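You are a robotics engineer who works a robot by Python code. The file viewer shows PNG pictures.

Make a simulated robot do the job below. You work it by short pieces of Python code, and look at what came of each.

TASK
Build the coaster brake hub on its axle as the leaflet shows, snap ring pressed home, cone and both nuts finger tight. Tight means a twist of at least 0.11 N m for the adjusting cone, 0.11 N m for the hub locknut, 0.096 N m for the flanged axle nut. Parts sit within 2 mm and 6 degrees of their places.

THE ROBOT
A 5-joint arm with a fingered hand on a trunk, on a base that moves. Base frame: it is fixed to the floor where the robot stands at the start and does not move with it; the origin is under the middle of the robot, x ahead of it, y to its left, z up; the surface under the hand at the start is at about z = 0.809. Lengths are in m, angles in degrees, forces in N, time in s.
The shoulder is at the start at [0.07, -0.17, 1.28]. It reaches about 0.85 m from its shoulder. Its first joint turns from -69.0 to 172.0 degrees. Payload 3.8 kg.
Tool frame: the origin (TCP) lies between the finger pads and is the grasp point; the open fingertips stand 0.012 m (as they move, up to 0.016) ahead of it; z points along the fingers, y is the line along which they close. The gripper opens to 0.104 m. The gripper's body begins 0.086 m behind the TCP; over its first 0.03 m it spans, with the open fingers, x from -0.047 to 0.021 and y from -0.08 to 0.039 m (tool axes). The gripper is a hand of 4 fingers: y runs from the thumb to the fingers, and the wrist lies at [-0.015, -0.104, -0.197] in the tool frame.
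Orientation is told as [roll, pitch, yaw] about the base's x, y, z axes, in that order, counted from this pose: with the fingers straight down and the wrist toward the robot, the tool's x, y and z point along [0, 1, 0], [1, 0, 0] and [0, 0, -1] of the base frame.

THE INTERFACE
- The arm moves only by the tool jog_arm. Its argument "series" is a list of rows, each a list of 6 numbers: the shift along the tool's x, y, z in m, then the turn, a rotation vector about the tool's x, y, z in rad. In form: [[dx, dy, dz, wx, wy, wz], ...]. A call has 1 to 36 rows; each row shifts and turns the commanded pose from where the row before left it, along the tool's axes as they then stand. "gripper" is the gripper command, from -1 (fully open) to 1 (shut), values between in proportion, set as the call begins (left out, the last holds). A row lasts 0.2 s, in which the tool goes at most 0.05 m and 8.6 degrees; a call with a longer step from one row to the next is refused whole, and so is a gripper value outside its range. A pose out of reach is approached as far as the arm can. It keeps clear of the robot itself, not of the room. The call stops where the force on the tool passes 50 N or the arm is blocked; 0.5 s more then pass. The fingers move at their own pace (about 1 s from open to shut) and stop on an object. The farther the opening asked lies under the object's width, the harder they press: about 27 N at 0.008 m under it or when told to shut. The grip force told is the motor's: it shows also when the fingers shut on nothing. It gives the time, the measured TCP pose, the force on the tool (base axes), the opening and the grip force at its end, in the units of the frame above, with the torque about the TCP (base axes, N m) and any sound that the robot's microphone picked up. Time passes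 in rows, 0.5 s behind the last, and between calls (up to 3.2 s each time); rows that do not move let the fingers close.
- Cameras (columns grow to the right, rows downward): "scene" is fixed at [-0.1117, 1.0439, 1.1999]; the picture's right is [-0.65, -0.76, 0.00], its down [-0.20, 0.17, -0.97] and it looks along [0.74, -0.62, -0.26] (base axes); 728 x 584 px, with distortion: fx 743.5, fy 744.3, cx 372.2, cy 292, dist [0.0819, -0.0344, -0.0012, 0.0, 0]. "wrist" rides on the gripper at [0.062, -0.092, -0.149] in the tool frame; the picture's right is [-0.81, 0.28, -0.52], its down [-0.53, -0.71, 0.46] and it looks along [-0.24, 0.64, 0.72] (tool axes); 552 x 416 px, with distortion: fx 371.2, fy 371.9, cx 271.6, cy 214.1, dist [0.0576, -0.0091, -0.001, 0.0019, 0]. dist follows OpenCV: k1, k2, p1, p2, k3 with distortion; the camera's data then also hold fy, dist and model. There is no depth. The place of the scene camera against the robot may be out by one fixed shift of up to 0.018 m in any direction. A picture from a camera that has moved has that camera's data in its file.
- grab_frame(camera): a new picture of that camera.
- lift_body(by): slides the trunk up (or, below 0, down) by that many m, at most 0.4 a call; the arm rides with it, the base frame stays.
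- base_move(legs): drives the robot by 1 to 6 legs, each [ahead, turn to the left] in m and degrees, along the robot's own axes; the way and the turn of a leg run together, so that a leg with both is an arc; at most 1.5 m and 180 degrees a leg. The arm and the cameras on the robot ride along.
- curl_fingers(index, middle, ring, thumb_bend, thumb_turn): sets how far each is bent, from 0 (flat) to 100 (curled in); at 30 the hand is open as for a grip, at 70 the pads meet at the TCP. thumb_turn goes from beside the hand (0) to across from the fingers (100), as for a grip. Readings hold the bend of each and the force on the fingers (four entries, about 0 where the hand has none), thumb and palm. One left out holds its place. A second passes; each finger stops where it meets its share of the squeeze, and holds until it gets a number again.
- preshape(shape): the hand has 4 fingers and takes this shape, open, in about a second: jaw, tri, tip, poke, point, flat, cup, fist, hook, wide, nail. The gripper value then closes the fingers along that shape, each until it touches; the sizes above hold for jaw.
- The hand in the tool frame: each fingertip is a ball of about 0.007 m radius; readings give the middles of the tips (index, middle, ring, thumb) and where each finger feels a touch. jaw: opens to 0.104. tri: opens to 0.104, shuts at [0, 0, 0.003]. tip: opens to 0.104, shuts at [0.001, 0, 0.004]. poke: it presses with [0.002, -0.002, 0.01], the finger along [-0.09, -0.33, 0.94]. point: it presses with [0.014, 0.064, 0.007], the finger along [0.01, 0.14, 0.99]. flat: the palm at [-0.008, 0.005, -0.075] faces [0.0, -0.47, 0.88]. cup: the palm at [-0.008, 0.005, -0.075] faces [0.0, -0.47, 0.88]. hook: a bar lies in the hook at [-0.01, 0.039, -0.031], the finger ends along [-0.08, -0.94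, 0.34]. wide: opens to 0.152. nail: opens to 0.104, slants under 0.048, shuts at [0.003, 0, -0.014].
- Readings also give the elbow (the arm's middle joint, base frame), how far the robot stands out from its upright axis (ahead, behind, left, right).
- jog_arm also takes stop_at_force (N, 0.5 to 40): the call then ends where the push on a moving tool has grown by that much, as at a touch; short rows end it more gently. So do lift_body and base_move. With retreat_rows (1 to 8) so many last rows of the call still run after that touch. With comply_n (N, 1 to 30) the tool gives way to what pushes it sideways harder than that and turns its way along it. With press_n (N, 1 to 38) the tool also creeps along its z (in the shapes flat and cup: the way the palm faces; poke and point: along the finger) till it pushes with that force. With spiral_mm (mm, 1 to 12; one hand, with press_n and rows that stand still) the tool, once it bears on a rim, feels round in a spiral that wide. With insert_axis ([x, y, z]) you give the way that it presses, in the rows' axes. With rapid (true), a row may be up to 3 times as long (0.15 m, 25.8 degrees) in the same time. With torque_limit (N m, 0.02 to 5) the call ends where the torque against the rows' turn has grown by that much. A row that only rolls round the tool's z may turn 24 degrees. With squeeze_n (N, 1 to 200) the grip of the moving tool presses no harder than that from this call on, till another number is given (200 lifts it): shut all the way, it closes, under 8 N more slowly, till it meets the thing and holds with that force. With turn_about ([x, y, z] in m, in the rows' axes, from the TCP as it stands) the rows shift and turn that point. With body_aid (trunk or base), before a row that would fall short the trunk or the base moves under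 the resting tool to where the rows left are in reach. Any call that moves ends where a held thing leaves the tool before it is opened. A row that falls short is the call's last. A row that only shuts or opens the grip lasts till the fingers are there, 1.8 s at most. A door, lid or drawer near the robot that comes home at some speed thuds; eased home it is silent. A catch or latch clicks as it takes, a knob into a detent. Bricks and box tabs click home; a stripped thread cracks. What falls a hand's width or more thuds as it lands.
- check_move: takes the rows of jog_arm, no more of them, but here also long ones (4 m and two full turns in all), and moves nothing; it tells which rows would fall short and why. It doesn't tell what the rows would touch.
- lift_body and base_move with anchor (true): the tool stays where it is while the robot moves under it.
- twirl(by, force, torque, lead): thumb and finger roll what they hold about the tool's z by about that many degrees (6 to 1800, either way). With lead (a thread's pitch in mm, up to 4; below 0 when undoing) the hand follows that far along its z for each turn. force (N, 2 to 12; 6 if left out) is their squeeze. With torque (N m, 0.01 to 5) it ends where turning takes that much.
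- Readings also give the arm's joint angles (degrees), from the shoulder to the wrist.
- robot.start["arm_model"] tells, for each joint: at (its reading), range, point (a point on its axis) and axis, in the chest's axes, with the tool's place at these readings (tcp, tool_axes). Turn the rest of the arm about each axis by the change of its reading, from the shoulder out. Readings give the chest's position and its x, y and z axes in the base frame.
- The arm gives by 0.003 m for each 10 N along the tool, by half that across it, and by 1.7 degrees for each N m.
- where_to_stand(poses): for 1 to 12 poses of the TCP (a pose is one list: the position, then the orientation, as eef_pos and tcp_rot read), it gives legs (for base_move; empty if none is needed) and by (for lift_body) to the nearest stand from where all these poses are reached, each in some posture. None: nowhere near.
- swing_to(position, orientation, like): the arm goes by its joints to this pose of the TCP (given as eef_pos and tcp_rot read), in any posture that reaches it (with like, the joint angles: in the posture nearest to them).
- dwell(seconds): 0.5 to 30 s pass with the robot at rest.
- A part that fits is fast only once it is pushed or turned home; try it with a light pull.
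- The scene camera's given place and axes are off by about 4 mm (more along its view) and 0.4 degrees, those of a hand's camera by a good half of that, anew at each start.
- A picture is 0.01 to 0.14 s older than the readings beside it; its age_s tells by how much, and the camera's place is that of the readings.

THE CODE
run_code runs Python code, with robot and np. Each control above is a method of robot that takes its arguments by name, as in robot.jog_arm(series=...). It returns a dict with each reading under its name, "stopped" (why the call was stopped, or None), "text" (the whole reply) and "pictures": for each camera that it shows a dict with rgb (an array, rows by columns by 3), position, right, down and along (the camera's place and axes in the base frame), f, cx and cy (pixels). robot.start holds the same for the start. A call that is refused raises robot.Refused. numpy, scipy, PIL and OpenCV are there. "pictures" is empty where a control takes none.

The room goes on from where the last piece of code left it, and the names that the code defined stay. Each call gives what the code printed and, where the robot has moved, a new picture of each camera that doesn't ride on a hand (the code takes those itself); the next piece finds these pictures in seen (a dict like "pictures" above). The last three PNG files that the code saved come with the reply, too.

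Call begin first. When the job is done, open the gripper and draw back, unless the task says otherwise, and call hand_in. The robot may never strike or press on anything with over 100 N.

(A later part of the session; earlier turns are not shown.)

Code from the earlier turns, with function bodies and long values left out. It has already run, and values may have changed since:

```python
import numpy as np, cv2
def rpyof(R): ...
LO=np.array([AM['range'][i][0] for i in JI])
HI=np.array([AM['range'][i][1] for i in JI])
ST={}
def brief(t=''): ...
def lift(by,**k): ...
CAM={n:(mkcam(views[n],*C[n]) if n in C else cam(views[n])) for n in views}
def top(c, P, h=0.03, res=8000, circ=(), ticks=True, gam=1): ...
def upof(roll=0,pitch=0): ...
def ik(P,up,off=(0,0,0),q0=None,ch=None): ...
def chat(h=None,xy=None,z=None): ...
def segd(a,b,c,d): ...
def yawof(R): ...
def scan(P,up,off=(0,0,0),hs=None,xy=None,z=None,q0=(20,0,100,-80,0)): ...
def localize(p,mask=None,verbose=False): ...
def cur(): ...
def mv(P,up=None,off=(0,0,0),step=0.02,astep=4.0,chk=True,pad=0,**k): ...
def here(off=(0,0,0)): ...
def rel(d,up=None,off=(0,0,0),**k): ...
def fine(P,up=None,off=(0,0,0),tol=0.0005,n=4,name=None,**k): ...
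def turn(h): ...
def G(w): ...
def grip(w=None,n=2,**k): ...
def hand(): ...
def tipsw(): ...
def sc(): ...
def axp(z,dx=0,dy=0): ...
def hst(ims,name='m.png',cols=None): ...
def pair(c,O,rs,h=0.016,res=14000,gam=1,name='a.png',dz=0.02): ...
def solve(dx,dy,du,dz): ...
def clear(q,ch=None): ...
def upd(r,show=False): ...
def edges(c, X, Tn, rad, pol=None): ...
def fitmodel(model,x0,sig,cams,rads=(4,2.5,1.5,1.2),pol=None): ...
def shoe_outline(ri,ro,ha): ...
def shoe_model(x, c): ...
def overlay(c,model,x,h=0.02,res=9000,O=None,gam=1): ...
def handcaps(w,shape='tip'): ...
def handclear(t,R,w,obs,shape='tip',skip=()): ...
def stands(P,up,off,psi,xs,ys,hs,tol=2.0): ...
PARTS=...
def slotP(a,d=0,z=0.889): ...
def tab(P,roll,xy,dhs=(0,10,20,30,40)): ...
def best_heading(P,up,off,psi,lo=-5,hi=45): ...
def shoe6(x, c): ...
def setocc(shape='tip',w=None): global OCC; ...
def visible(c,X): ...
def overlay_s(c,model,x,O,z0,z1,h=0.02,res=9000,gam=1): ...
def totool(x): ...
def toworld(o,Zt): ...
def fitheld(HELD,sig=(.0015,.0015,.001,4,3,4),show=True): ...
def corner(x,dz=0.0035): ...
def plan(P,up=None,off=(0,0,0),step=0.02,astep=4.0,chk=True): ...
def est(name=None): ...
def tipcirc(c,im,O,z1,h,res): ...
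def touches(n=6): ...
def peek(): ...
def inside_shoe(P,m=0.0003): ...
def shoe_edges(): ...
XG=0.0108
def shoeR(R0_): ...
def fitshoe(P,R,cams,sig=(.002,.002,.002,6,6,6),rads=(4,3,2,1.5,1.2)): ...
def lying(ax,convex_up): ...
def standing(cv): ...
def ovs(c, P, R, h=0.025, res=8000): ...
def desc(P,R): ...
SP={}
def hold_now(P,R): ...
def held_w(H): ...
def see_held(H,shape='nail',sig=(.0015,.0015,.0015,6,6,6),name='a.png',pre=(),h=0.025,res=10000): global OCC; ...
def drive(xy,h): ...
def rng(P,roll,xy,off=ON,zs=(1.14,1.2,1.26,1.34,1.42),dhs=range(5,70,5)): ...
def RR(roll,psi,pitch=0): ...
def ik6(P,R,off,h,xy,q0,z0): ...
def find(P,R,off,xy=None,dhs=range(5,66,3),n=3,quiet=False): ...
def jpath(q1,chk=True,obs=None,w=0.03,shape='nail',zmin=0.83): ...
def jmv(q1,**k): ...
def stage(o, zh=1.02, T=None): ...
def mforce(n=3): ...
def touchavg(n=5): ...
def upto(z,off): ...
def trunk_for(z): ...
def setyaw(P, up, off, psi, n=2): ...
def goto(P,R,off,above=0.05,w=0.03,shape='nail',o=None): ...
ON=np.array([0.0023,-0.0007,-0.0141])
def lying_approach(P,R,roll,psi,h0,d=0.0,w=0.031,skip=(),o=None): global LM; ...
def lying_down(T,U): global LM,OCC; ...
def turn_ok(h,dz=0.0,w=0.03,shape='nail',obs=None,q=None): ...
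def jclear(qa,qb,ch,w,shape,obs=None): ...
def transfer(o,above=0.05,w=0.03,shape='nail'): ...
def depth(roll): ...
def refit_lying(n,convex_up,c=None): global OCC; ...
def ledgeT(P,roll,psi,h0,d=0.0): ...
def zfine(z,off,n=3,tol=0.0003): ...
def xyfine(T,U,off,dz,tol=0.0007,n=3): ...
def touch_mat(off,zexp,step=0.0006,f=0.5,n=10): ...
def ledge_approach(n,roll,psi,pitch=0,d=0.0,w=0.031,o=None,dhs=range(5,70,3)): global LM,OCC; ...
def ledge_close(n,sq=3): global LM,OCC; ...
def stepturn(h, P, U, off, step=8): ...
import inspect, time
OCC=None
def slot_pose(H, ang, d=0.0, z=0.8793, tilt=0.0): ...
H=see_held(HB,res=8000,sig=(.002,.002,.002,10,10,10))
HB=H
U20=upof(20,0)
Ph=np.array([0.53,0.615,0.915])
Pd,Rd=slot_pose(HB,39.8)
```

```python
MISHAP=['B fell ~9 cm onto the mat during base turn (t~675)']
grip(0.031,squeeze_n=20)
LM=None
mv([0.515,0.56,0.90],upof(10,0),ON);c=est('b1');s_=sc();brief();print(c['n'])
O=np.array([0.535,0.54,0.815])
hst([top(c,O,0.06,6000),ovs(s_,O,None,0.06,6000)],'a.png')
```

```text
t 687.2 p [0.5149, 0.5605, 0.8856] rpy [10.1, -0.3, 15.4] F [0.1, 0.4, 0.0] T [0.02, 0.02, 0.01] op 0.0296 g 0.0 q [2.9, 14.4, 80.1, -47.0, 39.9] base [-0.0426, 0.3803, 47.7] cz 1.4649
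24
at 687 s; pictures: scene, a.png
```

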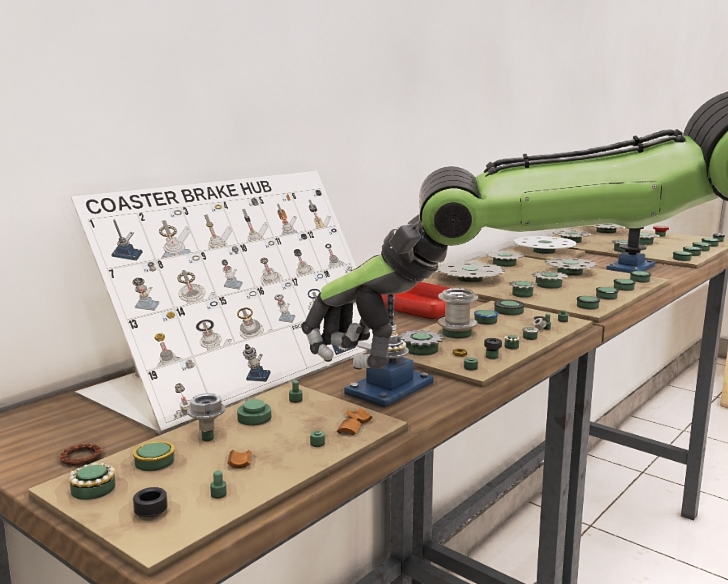

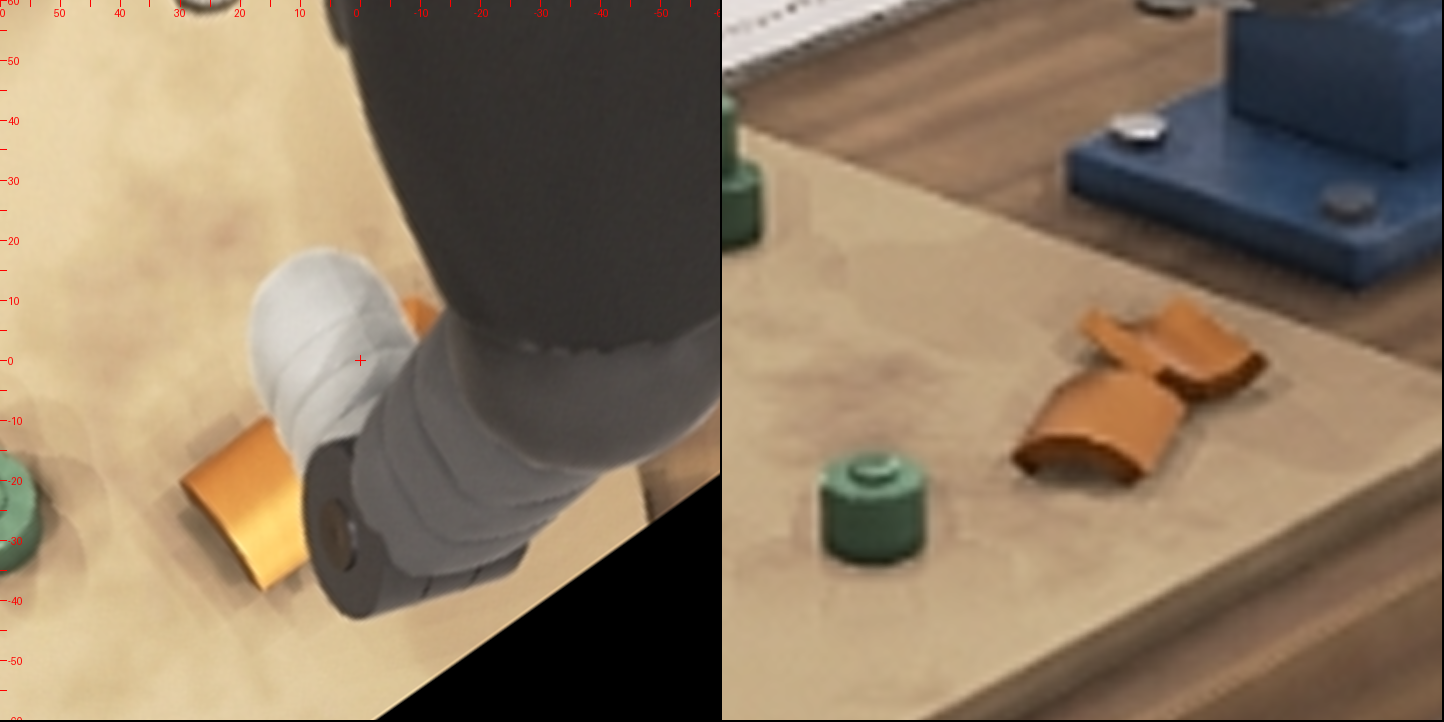

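```python
mv([0.505,0.515,0.885],upof(-5,0),ON);c=est('b2');s_=sc();brief();print(c['n'])
O=np.array([0.53,0.535,0.815])
hst([top(c,O,0.045,8000),ovs(s_,O,None,0.045,8000)],'a.png')
```

```text
t 688.7 p [0.5065, 0.5116, 0.8712] rpy [-4.9, 0.1, 31.9] F [0.3, 0.1, 0.5] T [0.02, 0.04, 0.03] op 0.0296 g 0.1 q [-1.4, 16.5, 82.6, -47.3, 19.9] base [-0.0426, 0.3803, 47.7] cz 1.4649
19
at 689 s; pictures: scene, a.png
```

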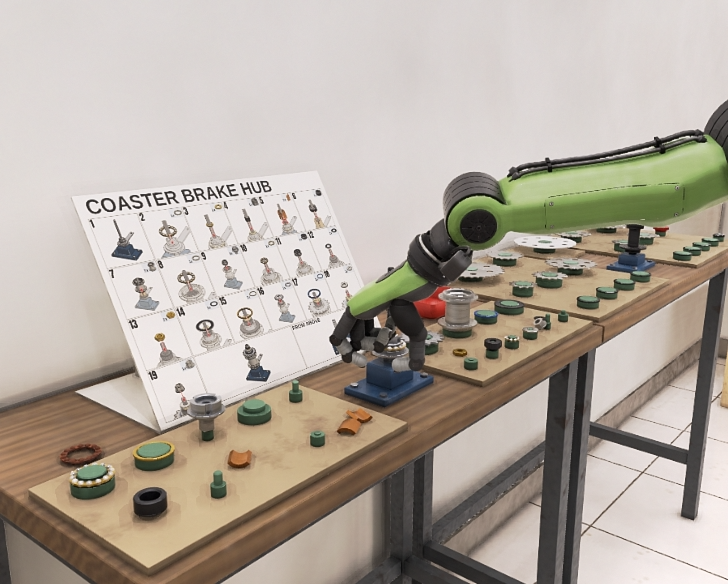

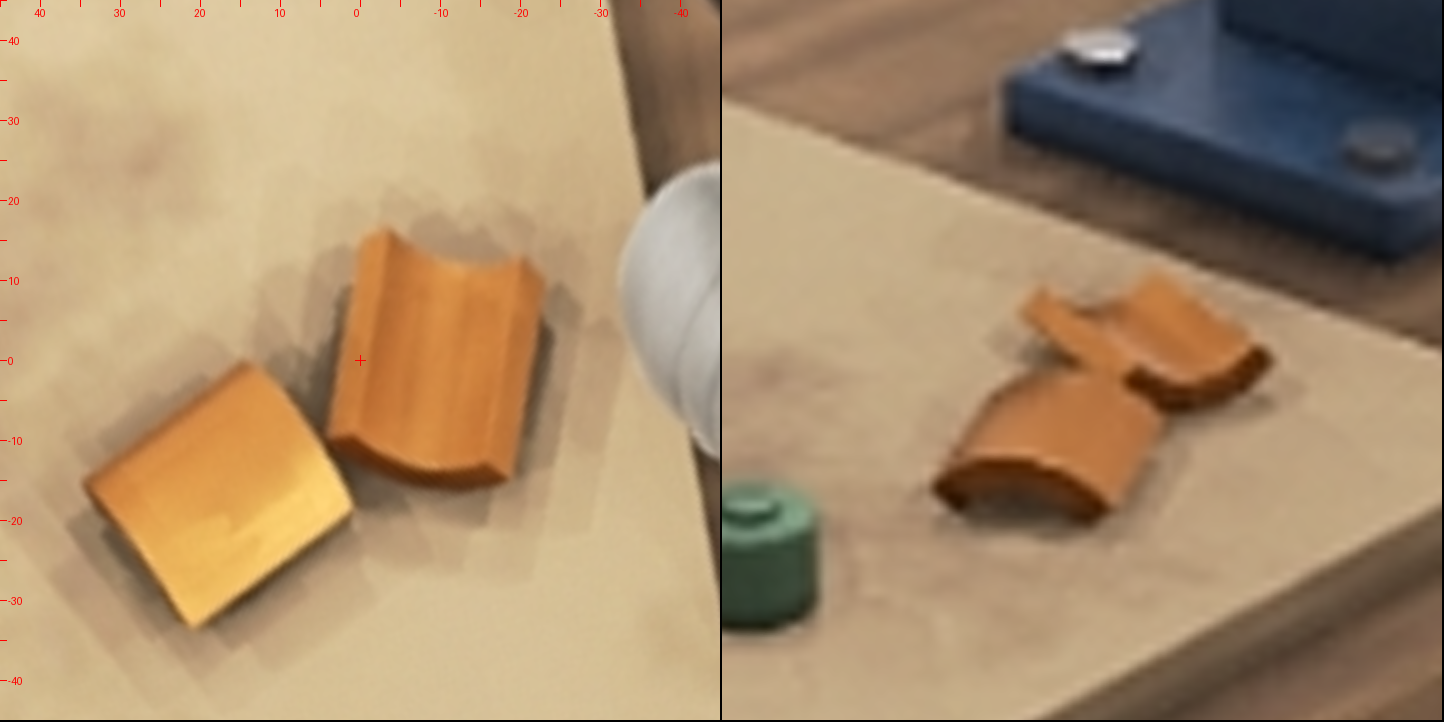

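```python
SP['B']=(np.array([0.5295,0.5255,0.8141]),lying(171,False))
SP['C']=(np.array([0.513,0.5525,0.8147]),lying(126,True))
ims=refit_lying('B',False,c)+refit_lying('C',True,c);hst(ims,'a.png')
def opts(P,R,off,dhs,xy=None):
    o=find(P,R,off,xy=xy,dhs=dhs,quiet=True);o.sort(key=lambda t:t[1])
    for t in o: print('   h',t[1],'z',t[2],t[3],'sens',t[4],t[5])
    return o
Hn=(np.array([-0.0015,-0.0015,-0.0022]),None)
for nm,ang,roll,psi in (('39.8',39.8,50,-50.2),('279.8',279.8,50,9.8),('279.8',279.8,35,9.8),('159.8',159.8,-58,69.8)):
    print(nm,roll);Pd=axp(0.8793,XG*np.cos(np.radians(ang)),XG*np.sin(np.radians(ang)));opts(Pd,RR(roll,psi),Hn[0],range(5,75,4))
for n,psi in (('B',79),('C',34)):
    print('pick',n);opts(np.r_[SP[n][0][:2],0.8145],RR(-40,psi,-2),Hn[0],range(5,75,4))
```

```text
P [0.5294 0.5256 0.8141] convex az/el 70.8 -86.5 chord -99.8 -3.4 axis 170.2 -0.6
P [0.5145 0.5532 0.8147] convex az/el 54.6 89.5 chord 37.4 -0.4 axis 127.4 -0.1
39.8 50
   h 45 z 1.083 [   5.4   49.3  131.  -100.8  124.8] sens -0.89 (0.063, 'wrist-axle')
   h 49 z 1.131 [ -8.8  58.1 129.  -93.6 141.2] sens -1.71 (0.063, 'wrist-axle')
   h 53 z 1.166 [-21.6  67.  126.8 -88.9 157.7] sens -3.05 (0.063, 'wrist-axle')
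279.8 50
   h 36 z 1.084 [-28.4 103.3 107.5  -0.6 156.9] sens 3.99 (0.072, 'wrist-table')
   h 40 z 1.149 [-31.4  91.6 103.9  -0.9 146.9] sens 5.01 (0.072, 'wrist-table')
   h 44 z 1.206 [-32.9  81.3  98.6   1.1 138.5] sens 4.65 (0.072, 'wrist-table')
   h 48 z 1.259 [-33.1  72.   91.8   4.8 131.4] sens 3.66 (0.072, 'wrist-table')
   h 52 z 1.308 [-32.3  63.9  83.4   9.7 125.4] sens 2.76 (0.072, 'wrist-table')
   h 56 z 1.354 [-30.5  56.9  73.5  15.8 120.4] sens 2.17 (0.072, 'wrist-table')
   h 60 z 1.396 [-27.7  51.   61.9  22.8 116.6] sens 1.84 (0.072, 'wrist-table')
   h 64 z 1.43 [-24.   46.5  48.8  30.8 113.7] sens 1.74 (0.072, 'wrist-table')
   h 68 z 1.454 [-19.7  43.3  34.4  39.6 112. ] sens 1.89 (0.072, 'wrist-table')
279.8 35
   h 44 z 1.21 [-40.7  96.2 104.9 -12.6 143.5] sens 11.93 (0.063, 'wrist-axle')
   h 48 z 1.252 [-40.8  86.2 100.8 -11.5 136.2] sens 11.55 (0.063, 'wrist-axle')
   h 52 z 1.295 [-40.1  76.5  95.1  -8.9 129.1] sens 8.69 (0.063, 'wrist-axle')
   h 56 z 1.339 [-38.4  67.4  87.7  -5.  122.4] sens 5.34 (0.063, 'wrist-axle')
   h 60 z 1.385 [-35.7  59.   78.2   0.4 116.4] sens 3.21 (0.063, 'wrist-axle')
   h 64 z 1.43 [-31.9  51.8  66.4   7.3 111.2] sens 2.2 (0.063, 'wrist-axle')
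159.8 -58
   h 25 z 1.011 [ 32.    3.8 127.5 -94.6 -65.8] sens 0.04 (0.076, 'cam-table')
   h 29 z 1.131 [ 12.4  11.1 123.9 -72.  -57.3] sens -0.22 (0.076, 'cam-table')
   h 33 z 1.151 [  7.1  18.9 124.2 -68.3 -48.6] sens -0.4 (0.076, 'cam-table')
   h 37 z 1.156 [  2.8  27.6 125.7 -67.4 -38.7] sens -0.65 (0.076, 'cam-table')
   h 41 z 1.154 [ -2.1  37.7 127.7 -67.5 -26.9] sens -1.04 (0.076, 'cam-table')
   h 45 z 1.145 [ -8.5  50.8 130.2 -68.1 -11.7] sens -1.97 (0.076, 'cam-table')
   h 49 z 1.123 [-21.2  76.  133.7 -69.4  17.6] sens 0.48 (0.076, 'cam-table')
pick B
   h 52 z 1.367 [ -9.4  21.   88.4 -27.5 -26.7] sens -0.21 (0.041, 'wrist-table')
   h 56 z 1.283 [-16.7  33.7 107.4 -41.8 -11.6] sens -0.58 (0.041, 'wrist-table')
   h 60 z 1.213 [-25.1  52.9 120.4 -51.1  10.8] sens -2.38 (0.041, 'wrist-table')
pick C
   h 75 z 1.147 [ -15.1   56.1  125.8 -109.4   44.2] sens -3.9 (0.041, 'wrist-table')
   h 79 z 1.193 [ -24.2   57.7  121.1 -102.9   54.3] sens -10.89 (0.041, 'wrist-table')
   h 83 z 1.229 [-31.1  58.5 116.6 -97.8  62.5] sens 17.07 (0.041, 'wrist-table')
   h 87 z 1.258 [-36.6  58.4 112.3 -93.4  69.3] sens 7.98 (0.041, 'wrist-table')
   h 91 z 1.283 [-41.   57.8 108.2 -89.6  75. ] sens 5.07 (0.041, 'wrist-table')
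at 689 s; pictures: a.png
```

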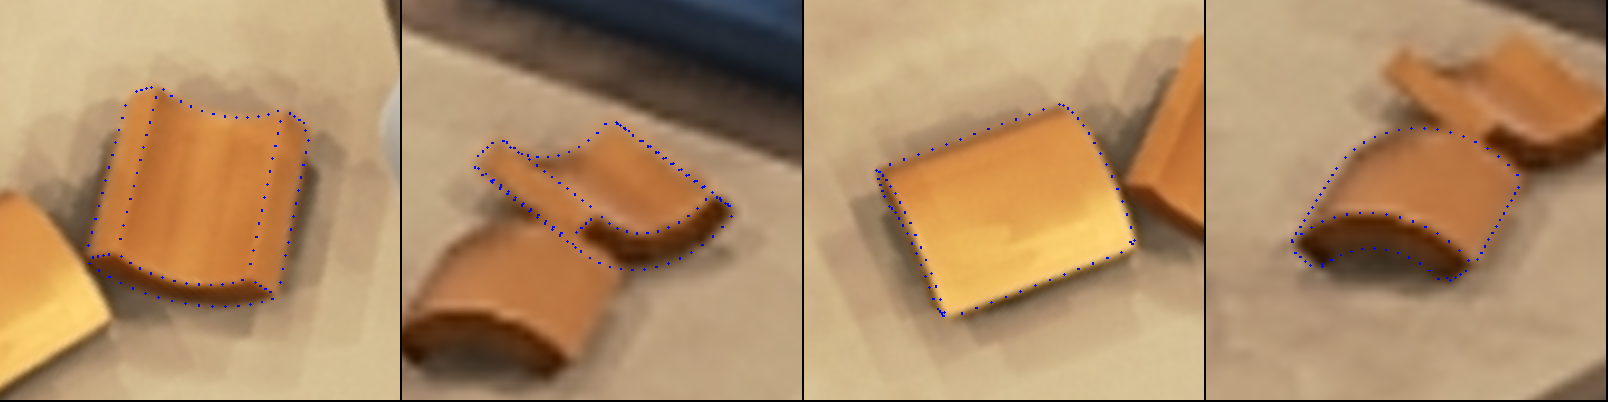

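```python
P,R=SP['C'];print(LO,HI)
T=np.r_[P[:2],0.809+0.0068]
o=opts(T,RR(0,37.4),ON,range(26,50,2))
Rg=RR(0,37.4);print(handclear(T-Rg@ON,Rg,0.031,PARTS,'nail',skip=('C',)))
for roll,psi in ((-85,69.8),(-78,69.8)):
    print(159.8,roll);opts(slotP(159.8,0,0.885),RR(roll,psi),ON,range(5,75,4))
for roll,psi in ((85,9.8),(78,9.8)):
    print(279.8,roll);opts(slotP(279.8,0,0.885),RR(roll,psi),ON,range(5,75,4))
for roll,psi in ((85,-50.2),(75,-50.2)):
    print(39.8,roll);opts(slotP(39.8,0,0.885),RR(roll,psi),ON,range(5,75,4))
```

```text
[ -66.  -23.    2. -115. -172.] [170. 147. 144. 115. 172.]
[(6.4, 'ring1', 'B'), (6.7, 'ring0', 'B'), (7.3, 'middle0', 'B')]
159.8 -85
159.8 -78
279.8 85
279.8 78
   h 36 z 1.025 [-14.6  81.9 104.   12.  159. ] sens 1.61 (0.011, 'fore-table')
   h 40 z 1.124 [-19.1  69.2  95.3  18.1 146.4] sens 1.84 (0.011, 'fore-table')
   h 44 z 1.194 [-20.5  60.7  85.3  25.4 138.6] sens 1.74 (0.011, 'fore-table')
   h 48 z 1.252 [-20.2  54.2  74.2  33.1 133.3] sens 1.62 (0.011, 'fore-table')
   h 52 z 1.299 [-18.5  49.2  61.9  41.4 129.5] sens 1.54 (0.011, 'fore-table')
   h 56 z 1.337 [-15.7  45.5  48.5  50.1 126.8] sens 1.57 (0.011, 'fore-table')
   h 60 z 1.363 [-11.9  43.   33.9  59.3 125.3] sens 1.77 (0.011, 'fore-table')
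   h 64 z 1.375 [ -7.6  41.8  18.5  68.8 124.7] sens 2.3 (0.011, 'fore-table')
39.8 85
39.8 75
at 689 s; pictures: none, as the robot has not moved
```

```python
for z in (1.465,1.40,1.33):
  for roll in (0,-4,-8,-12,-25,-40):
    q,e,Rr=ik(T,upof(roll,0),ON,ch=chat(None,None,z));print(z,roll,q.round(),round(e,4),round(yawof(Rr),1),clear(q,chat(None,None,z)))
T2=np.array([0.56,0.585,0.8158])
for z in (1.40,1.33):
  for roll in (0,-4,-8,-12,-25,-40):
    q,e,Rr=ik(T2,upof(roll,0),ON,ch=chat(None,None,z));print('T2',z,roll,q.round(),round(e,4),round(yawof(Rr),1),clear(q,chat(None,None,z)))
```

```text
1.465 0 [ 10.  12.  55. -30.  20.] 0.0 29.8 (0.052, 'wrist-table')
1.465 -4 [ 10.  12.  55. -29.  13.] 0.0 35.5 (0.053, 'wrist-table')
1.465 -8 [ 10.  11.  55. -29.   5.] 0.0 41.4 (0.053, 'wrist-table')
1.465 -12 [ 10.  11.  55. -28.  -2.] 0.0 47.2 (0.053, 'wrist-table')
1.465 -25 [  8.  11.  55. -21. -23.] 0.0 64.6 (0.048, 'wrist-table')
1.465 -40 [  6.  10.  53.  -8. -42.] 0.0 79.7 (0.037, 'wrist-table')
1.4 0 [  5.  14.  75. -46.  23.] 0.0 27.7 (0.052, 'wrist-table')
1.4 -4 [  5.  14.  75. -45.  16.] 0.0 33.5 (0.053, 'wrist-table')
1.4 -8 [  5.  13.  75. -45.   9.] 0.0 39.5 (0.053, 'wrist-table')
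1.4 -12 [  5.  13.  76. -44.   2.] 0.0 45.4 (0.053, 'wrist-table')
1.4 -25 [  3.  12.  76. -37. -20.] 0.0 63.4 (0.048, 'wrist-table')
1.4 -40 [ -1.  12.  76. -24. -39.] 0.0 79.3 (0.037, 'wrist-table')
1.33 0 [  3.  16.  91. -61.  27.] 0.0 24.7 (0.052, 'wrist-table')
1.33 -4 [  3.  16.  91. -61.  20.] 0.0 30.6 (0.053, 'wrist-table')
1.33 -8 [  3.  15.  91. -60.  13.] 0.0 36.6 (0.053, 'wrist-table')
1.33 -12 [  3.  15.  91. -59.   5.] 0.0 42.8 (0.053, 'wrist-table')
1.33 -25 [  1.  14.  93. -52. -17.] 0.0 61.3 (0.048, 'wrist-table')
1.33 -40 [ -4.  14.  93. -38. -36.] 0.0 78.1 (0.037, 'wrist-table')
T2 1.4 0 [ 16.  13.  61. -42.  22.] 0.0 26.7 (0.052, 'wrist-table')
T2 1.4 -4 [ 16.  13.  61. -42.  14.] 0.0 32.5 (0.053, 'wrist-table')
T2 1.4 -8 [ 16.  13.  61. -41.   7.] 0.0 38.4 (0.053, 'wrist-table')
T2 1.4 -12 [ 16.  13.  61. -40.   0.] 0.0 44.3 (0.053, 'wrist-table')
T2 1.4 -25 [ 13.  12.  62. -34. -21.] 0.0 62.0 (0.048, 'wrist-table')
T2 1.4 -40 [ 10.  11.  63. -21. -40.] 0.0 77.6 (0.036, 'wrist-table')
T2 1.33 0 [ 13.  15.  79. -58.  25.] 0.0 24.0 (0.052, 'wrist-table')
T2 1.33 -4 [ 13.  15.  78. -58.  18.] 0.0 29.8 (0.053, 'wrist-table')
T2 1.33 -8 [ 13.  15.  78. -57.  11.] 0.0 35.8 (0.053, 'wrist-table')
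T2 1.33 -12 [ 13.  14.  79. -56.   3.] 0.0 41.8 (0.053, 'wrist-table')
T2 1.33 -25 [ 11.  14.  80. -49. -18.] 0.0 60.0 (0.048, 'wrist-table')
T2 1.33 -40 [  6.  13.  82. -37. -37.] 0.0 76.4 (0.036, 'wrist-table')
at 689 s; pictures: none, as the robot has not moved
```

```python
P,R=SP['C'];U6=upof(-6,0)
dv=lambda a:np.array([np.cos(np.radians(a)),np.sin(np.radians(a)),0])
T=np.r_[P[:2],0.809+0.0068+0.0022]+dv(37.4)*0.002+dv(127.4)*0.001
mv(T+[0,0,0.065],U6,ON);lift(-0.045);LM=None
c=xyfine(T,U6,ON,0);c=zfine(T[2],ON);print(here(ON),ST['finger forces'])
mv(T+dv(40)*0.032,U6,ON,step=0.004,stop_at_force=5);c=est();s_=sc();print(here(ON),ST['finger forces'],c['n'])
O=np.array([0.535,0.555,0.815])
hst([top(c,O,0.045,8000),ovs(s_,O,None,0.045,8000)],'a.png')
```

```text
xy err [-0.1 -0. ] rpy [-6.2 -0.2 37.2] n 11
[0.5162 0.555  0.818 ] [0.0, 0.0, 0.1, 0.0, 0.0, 0.0]
[0.5388 0.5761 0.8174] [0.0, 0.0, 0.0, 0.0, 0.1, 0.0] 9
at 695 s; pictures: scene, a.png
```

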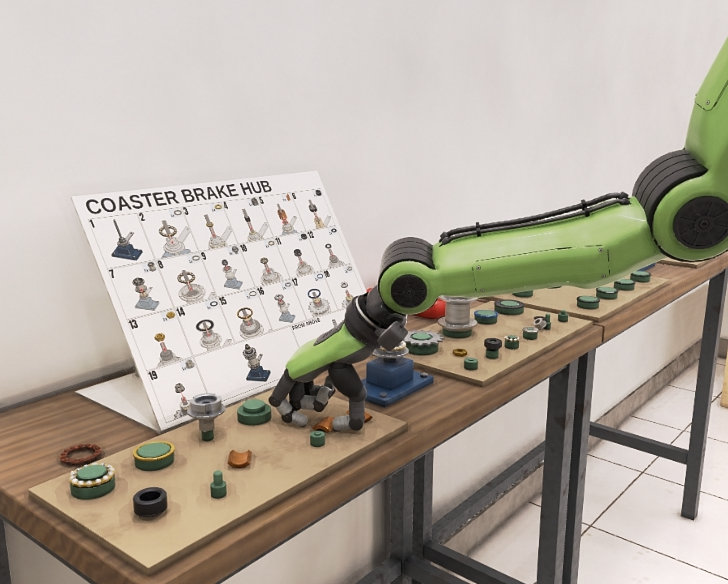

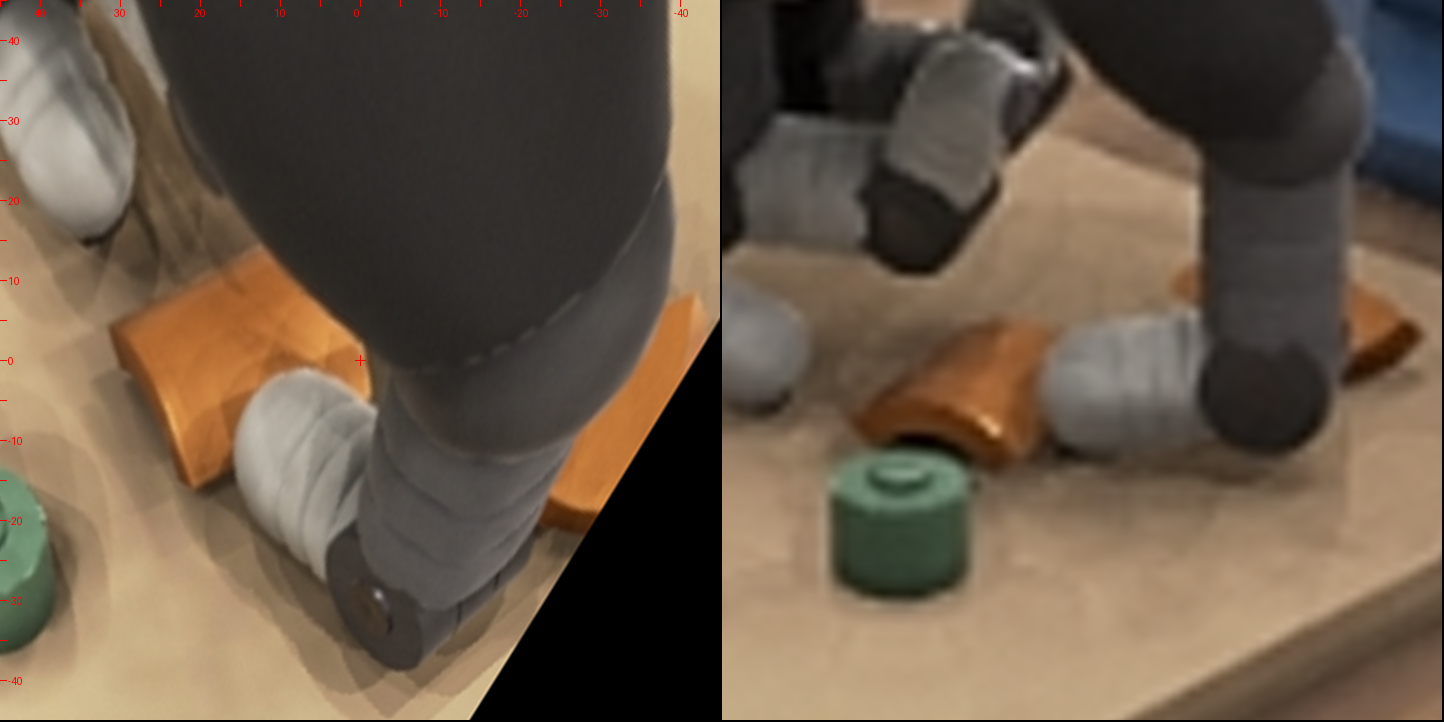

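```python
grip(0.044);hand()
SP['C']=(np.array([0.5345,0.571,0.8147]),lying(118,True))
c=est();ims=refit_lying('C',True,c)
P,R=SP['C'];a=np.degrees(np.arctan2(R[1,2],R[0,2]))
TH=np.array(ST['fingertips'][3]);print(TH)
z=here(TH)[2];print(z)
Q=np.r_[P[:2],z]-dv(a-90)*0.0195-dv(a)*0.007
mv(Q,U6,TH,step=0.004,stop_at_force=5);est();print(here(TH),Q)
Q1=Q+dv(a-80)*0.012;mv(Q1,U6,TH,step=0.004,stop_at_force=5)
Q2=Q1+dv(a-65)*0.008;mv(Q2,U6,TH,step=0.004,stop_at_force=5)
c=est();s_=sc();print(here(TH),ST['finger forces'],c['n'])
O=np.array([0.545,0.58,0.815])
hst([top(c,O,0.045,8000),ovs(s_,O,None,0.045,8000)],'a.png')
```

```text
op 0.0448 g 0.0 ff [0.7, 0.1, 0.0, 0.0, 0.1, 0.1] bend [60.0, 93.0, 95.0, 41.0, 100.0] tips [[1.2, 30.7, -12.9], [-8.2, -4.0, -48.0], [-25.3, -7.3, -56.2], [1.1, -29.7, -15.2]] {'touch': [[0.0051, 0.0273, -0.0063], None, None, None]}
P [0.5368 0.5703 0.8147] convex az/el 95.9 89.7 chord 27.2 -0.1 axis 117.2 -0.3
[ 0.0011 -0.0297 -0.0152]
0.8184824756998752
[0.5224 0.5558 0.8187] [0.5227 0.5552 0.8185]
STOPPED: stopped in row 3: the force on the tool changed by as much as was asked; the commanded pose now lies on the ro
[0.5325 0.562  0.8193] [5.5, 0.0, 0.0, 0.1, 0.1, 0.0] 7
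at 699 s; pictures: scene, a.png
```

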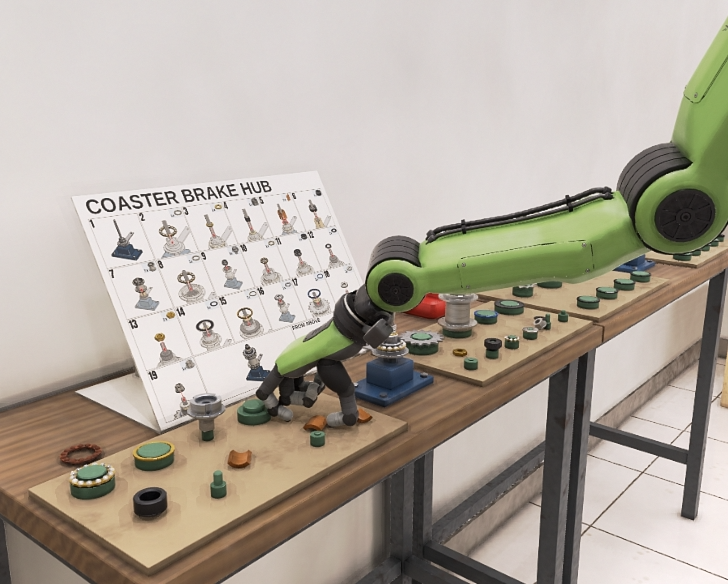

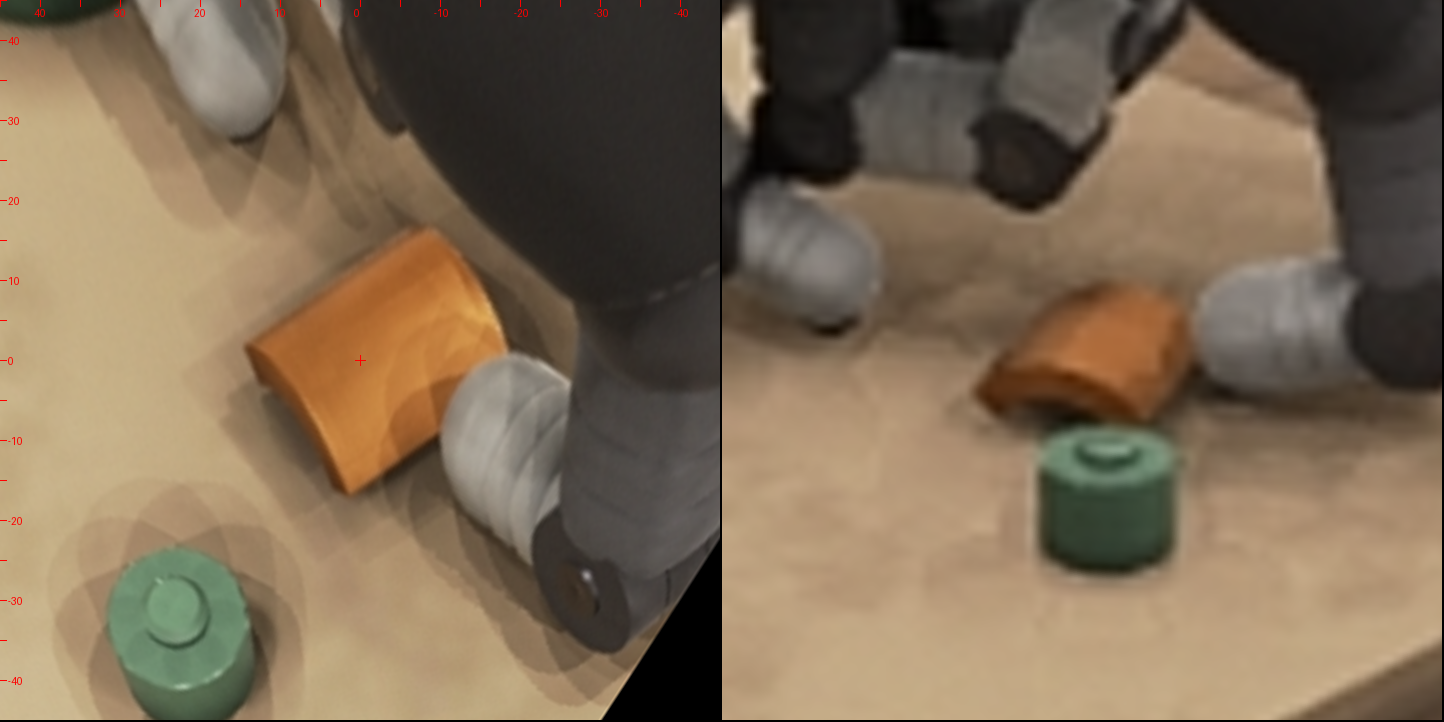

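```python
lift(0.0015);rel(-dv(32)*0.002,U6,TH);grip(0.038);hand()
SP['C']=(np.array([0.545,0.578,0.8147]),lying(122,True))
c=est();ims=refit_lying('C',True,c)
P,R=SP['C'];a=np.degrees(np.arctan2(R[1,2],R[0,2]))
TH=np.array(ST['fingertips'][3]);z=0.8185;print(here(TH))
Q=np.r_[P[:2],z]-dv(a-90)*0.018-dv(a)*0.011
mv(Q,U6,TH,step=0.004,stop_at_force=4);est();print(here(TH),Q,ST['finger forces'])
Q1=Q+dv(a-75)*0.012;mv(Q1,U6,TH,step=0.004,stop_at_force=4)
c=est();s_=sc();print(here(TH),ST['finger forces'],c['n'])
O=np.array([0.55,0.585,0.815])
hst([top(c,O,0.045,8000),ovs(s_,O,None,0.045,8000)],'a.png')
```

```text
op 0.037 g 0.1 ff [0.1, 0.0, 0.1, 0.0, 0.0, 0.0] bend [66.0, 93.0, 95.0, 46.0, 100.0] tips [[0.8, 26.1, -14.2], [-7.5, -4.0, -47.5], [-25.3, -6.7, -54.7], [0.8, -25.7, -15.2]] {}
P [0.5455 0.5781 0.8145] convex az/el 129.6 89.9 chord 31.7 0.0 axis 121.7 -0.1
[0.5362 0.5648 0.8207]
[0.5349 0.5597 0.819 ] [0.5359 0.5593 0.8185] [0.2, 0.0, 0.0, 0.0, 0.1, 0.1]
STOPPED: stopped in row 4: the force on the tool changed by as much as was asked; the commanded pose now lies on the ro
[0.5391 0.5623 0.8195] [2.0, 0.0, 0.1, 0.0, 0.0, 0.0] 8
at 703 s; pictures: scene, a.png
```

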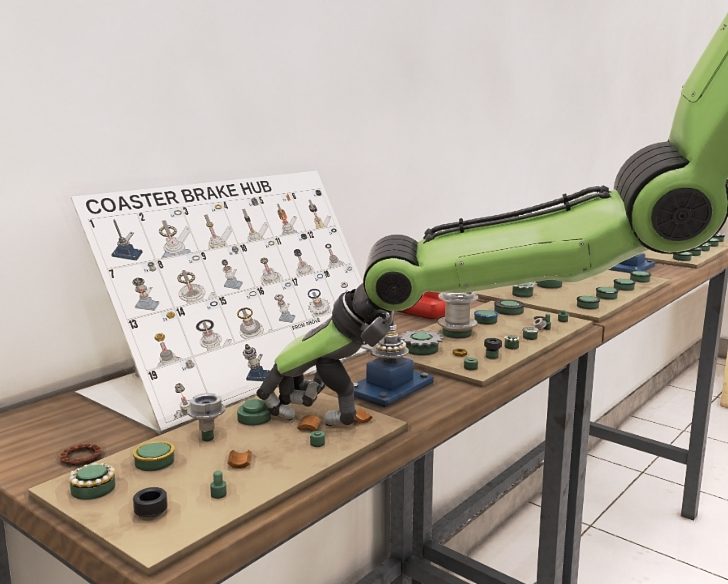

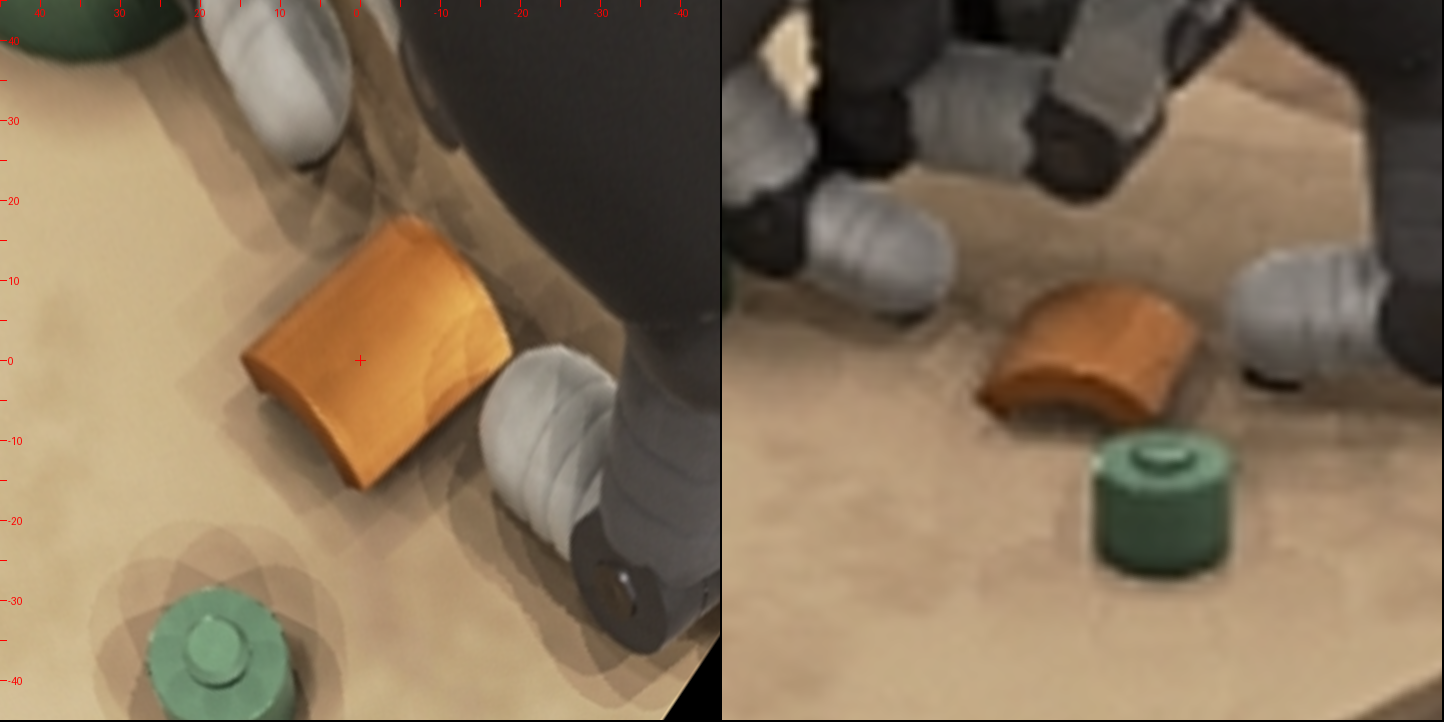

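```python
lift(0.02)
SP['C']=(np.array([0.551,0.583,0.8147]),lying(132,True))
c=est();ims=refit_lying('C',True,c)
rel([0,0,0.03],None,ON)
P,R=SP['B'];PARTS['B']=(*P[:2],0.017,0.82)
T=ledgeT(P,-40,78,0,0.0065);T[2]=0.8210
o=opts(T,RR(-40,78,-2),ON,range(36,44,1))
Pd=slotP(39.8,0,0.8793);opts(Pd,RR(52,-50.2),Hn[0],range(44,51,1))
print(handclear(T-RR(-40,78,-2)@ON,RR(-40,78,-2),0.031,PARTS,'nail',skip=('B',)))
```

```text
P [0.5521 0.5833 0.8148] convex az/el 82.8 89.6 chord 42.8 -0.3 axis 132.8 -0.3
   h 51 z 1.341 [ -9.8  21.3  94.3 -33.  -26.4] sens -0.27 (0.041, 'wrist-table')
   h 52 z 1.322 [-11.3  23.9  98.8 -36.5 -23.2] sens -0.34 (0.041, 'wrist-table')
   h 53 z 1.305 [-12.8  26.6 102.6 -39.4 -19.9] sens -0.41 (0.041, 'wrist-table')
   h 54 z 1.29 [-14.2  29.4 105.8 -41.8 -16.5] sens -0.5 (0.041, 'wrist-table')
   h 55 z 1.276 [-15.6  32.5 108.8 -44.1 -12.9] sens -0.6 (0.041, 'wrist-table')
   h 56 z 1.262 [-17.1  35.7 111.5 -46.1  -9. ] sens -0.73 (0.041, 'wrist-table')
   h 57 z 1.249 [-18.7  39.3 114.1 -48.   -4.8] sens -0.9 (0.041, 'wrist-table')
   h 58 z 1.235 [-20.6  43.3 116.7 -49.8  -0. ] sens -1.14 (0.041, 'wrist-table')
   h 48 z 1.111 [ -6.5  58.1 131.  -94.8 140.3] sens -1.53 (0.065, 'wrist-axle')
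   h 49 z 1.121 [-10.   60.5 130.5 -93.4 144.7] sens -1.77 (0.065, 'wrist-axle')
   h 50 z 1.13 [-13.5  63.  130.  -92.2 149.1] sens -2.06 (0.065, 'wrist-axle')
   h 51 z 1.139 [-16.9  65.5 129.5 -91.  153.6] sens -2.38 (0.065, 'wrist-axle')
   h 52 z 1.147 [-20.4  68.1 129.  -90.  158.2] sens -2.74 (0.065, 'wrist-axle')
   h 53 z 1.155 [-24.   70.6 128.4 -89.1 162.9] sens -3.15 (0.065, 'wrist-axle')
   h 54 z 1.163 [-27.6  73.3 127.8 -88.2 167.7] sens -3.59 (0.065, 'wrist-axle')
[(5.7, 'index2', 'pegw'), (5.8, 'index1', 'pegw'), (8.6, 'index1', 'C')]
at 705 s; pictures: scene
```

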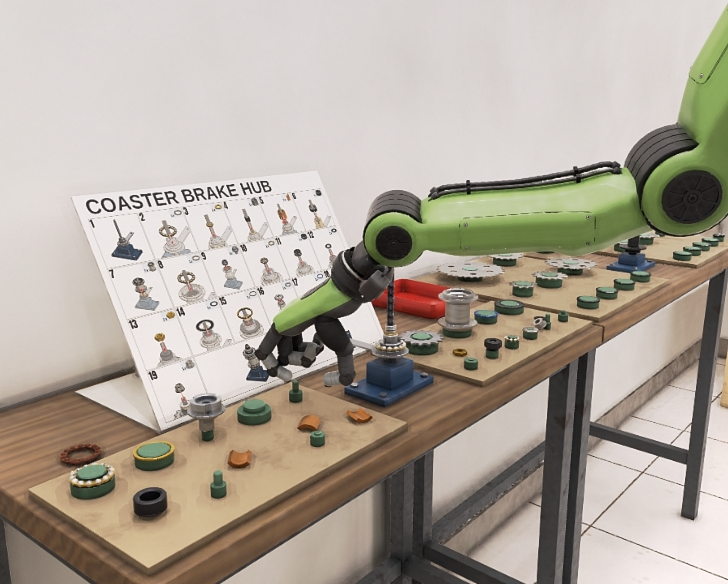

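```python
def pick_pose(n,roll,psi,pitch,d,z):
    P,R=SP[n];T=ledgeT(P,roll,psi,0,d);T[2]=z;return T,upof(roll,pitch)
def down_on(n,T,U,convex_up):
    global LM,OCC
    P,R=SP[n];LM=(shoeR(R),np.r_[P,0,0,0],'nail');c=est()
    lift(T[2]+0.014-here(ON)[2],stop_at_force=3);c=xyfine(T,U,ON,0)
    c=zfine(T[2]+0.0018,ON);c=xyfine(T,U,ON,0,tol=0.0005,n=2);c=zfine(T[2],ON);print(here(ON),ST['finger forces'],ST.get('touch'))
    t,Rt=cur();H=hold_now(P,R);print('shoe in hand',H[0]*1e3,'chord in tool',H[1][:,1].round(3))
    tp=np.array(ST['fingertips']);print('tips in shoe frame',((t+tp[[0,3]]@Rt.T-P)@R*1e3).round(1).tolist())
    s_=sc();setocc('nail');hst([ovs(c,P,R,0.03,8000),ovs(s_,P,R,0.03,8000)],'a.png');OCC=None;LM=None
    return H
T,U=pick_pose('B',-40,78,-2,0.0065,0.8210)
grip(0.031,squeeze_n=20)
oB=[t for t in o if t[1]==51][0]
goto(T,RR(-40,78,-2),ON,0.045,0.031,o=oB);LM=None;c=est();print(c['n'],here(ON),rpyof(cur()[1]))
hst(refit_lying('B',False,c),'a.png')
```

```text
transfer 1 via 1.439 t 712.3 p [0.5286, 0.5257, 0.8568] rpy [-39.9, -2.0, 77.9] F [0.8, -0.6, 0.5] T [-0.01, -0.02, 0.0] op 0.0311 g 0.0 q [-9.8, 21.2, 94.5, -33.2, -26.5] base [-0.0409, 0.3754, 51.0] cz 1.3859
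0 [0.5182 0.5272 0.8666] [-39.9009  -1.9619  77.9199]
P [0.5274 0.5255 0.814 ] convex az/el 82.0 -86.6 chord -100.2 -3.4 axis 169.8 0.1
at 712 s; pictures: scene, a.png
```

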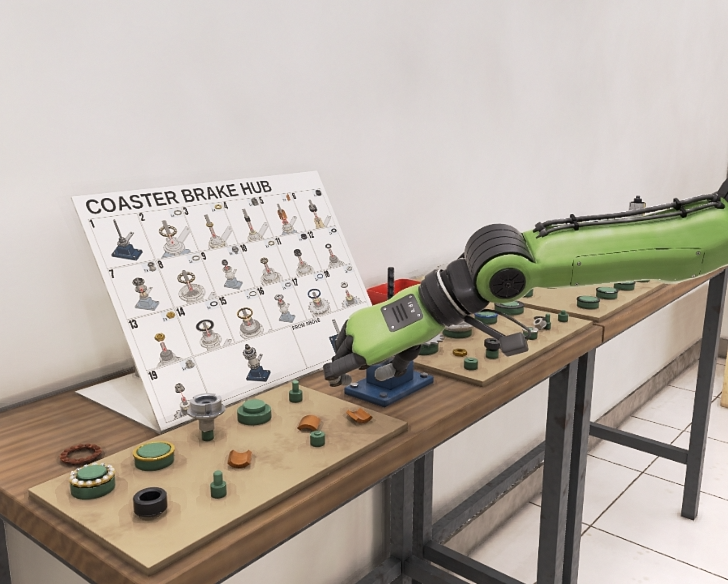

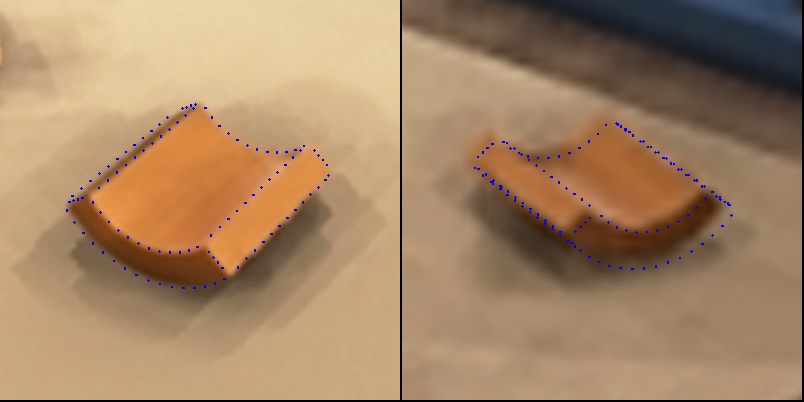

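```python
s_=sc();OCC=None
P0,R0=np.array([0.5294,0.5256,0.8150]),lying(170,False)
for cams in ([CAM['b2'],s_],[c,s_],[CAM['b2'],c,s_]):
    P1,R1=fitshoe(P0,R0,cams,(.003,.003,.002,2,2,5),(5,4,3,2,1.5,1.2));print(desc(P1,R1))
P1,R1=fitshoe(P0,R0,[CAM['b2'],s_],(.003,.003,.002,2,2,5),(5,4,3,2,1.5,1.2))
hst([ovs(CAM['b2'],P1,R1,0.022,12000),ovs(s_,P1,R1,0.022,12000),ovs(c,P1,R1,0.022,12000)],'a.png')
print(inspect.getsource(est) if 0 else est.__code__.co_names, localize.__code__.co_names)
```

```text
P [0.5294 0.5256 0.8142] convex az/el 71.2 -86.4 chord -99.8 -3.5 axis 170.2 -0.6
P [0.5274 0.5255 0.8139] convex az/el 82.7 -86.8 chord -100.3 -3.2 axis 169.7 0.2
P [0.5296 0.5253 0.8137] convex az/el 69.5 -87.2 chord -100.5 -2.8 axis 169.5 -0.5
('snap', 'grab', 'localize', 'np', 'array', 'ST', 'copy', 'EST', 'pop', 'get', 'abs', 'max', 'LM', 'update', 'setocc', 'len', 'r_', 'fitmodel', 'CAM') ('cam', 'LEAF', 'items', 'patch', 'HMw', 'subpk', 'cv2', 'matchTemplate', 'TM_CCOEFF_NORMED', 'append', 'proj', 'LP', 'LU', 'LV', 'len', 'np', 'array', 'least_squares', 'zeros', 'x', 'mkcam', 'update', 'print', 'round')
at 712 s; pictures: a.png
```

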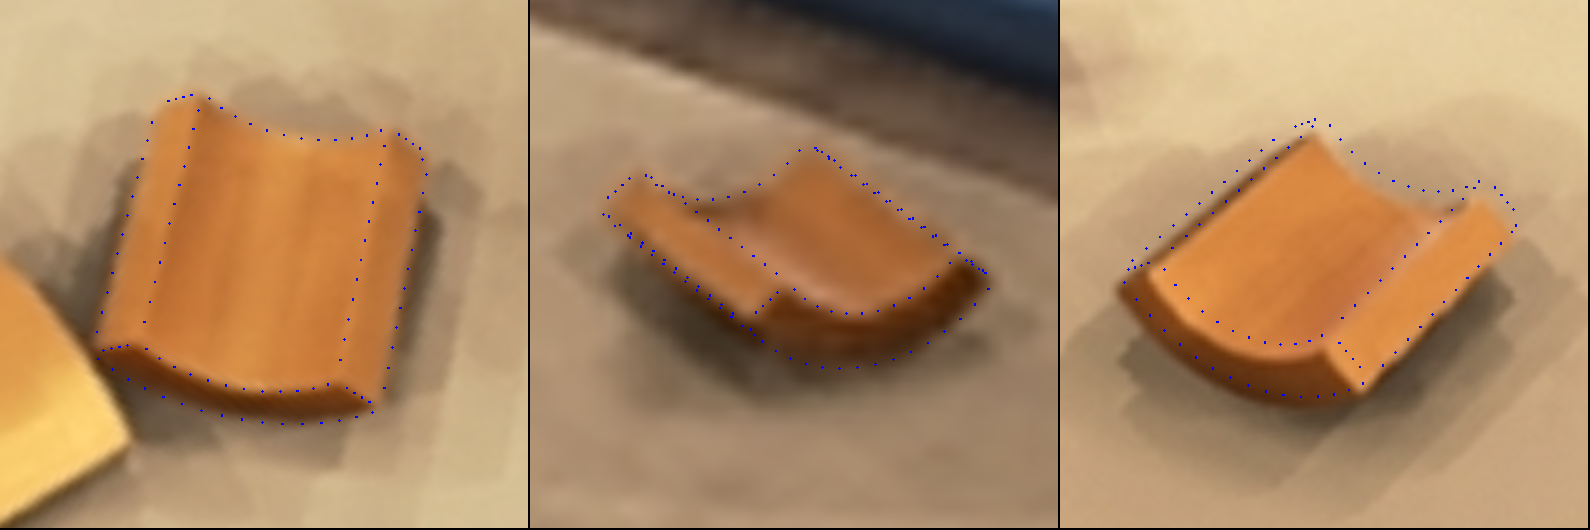

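```python
SP['B']=(P1,R1)
T,U=pick_pose('B',-40,78,-3,0.0065,0.8210)
H=down_on('B',T,U,False)
```

```text
STOPPED: the force on the tool changed by as much as was asked; the commanded pose is now the measured one
Traceback (most recent call last):
  File "code116", line 4, in <module>
    H=down_on('B',T,U,False)
  File "code114", line 7, in down_on
    lift(T[2]+0.014-here(ON)[2],stop_at_force=3);c=xyfine(T,U,ON,0)
                                                   ~~~~~~^^^^^^^^^^
  File "code83", line 15, in xyfine
    mv(here(off)+np.r_[e*(1 if i==0 else 0.6),0],U,off,pad=1)
    ~~^^^^^^^^^^^^^^^^^^^^^^^^^^^^^^^^^^^^^^^^^^^^^^^^^^^^^^^
  File "code53", line 5, in plan
    rows=_plan0(P,up,off,step,astep,chk);EST['goal']=(np.array(P,float),np.array(off,float),np.linalg.norm(np.array(P)-here(off)),EST.get('time')==ST['time']);return rows
Exception: clearance (0.006, 'wrist-table')
at 716 s; pictures: scene
```

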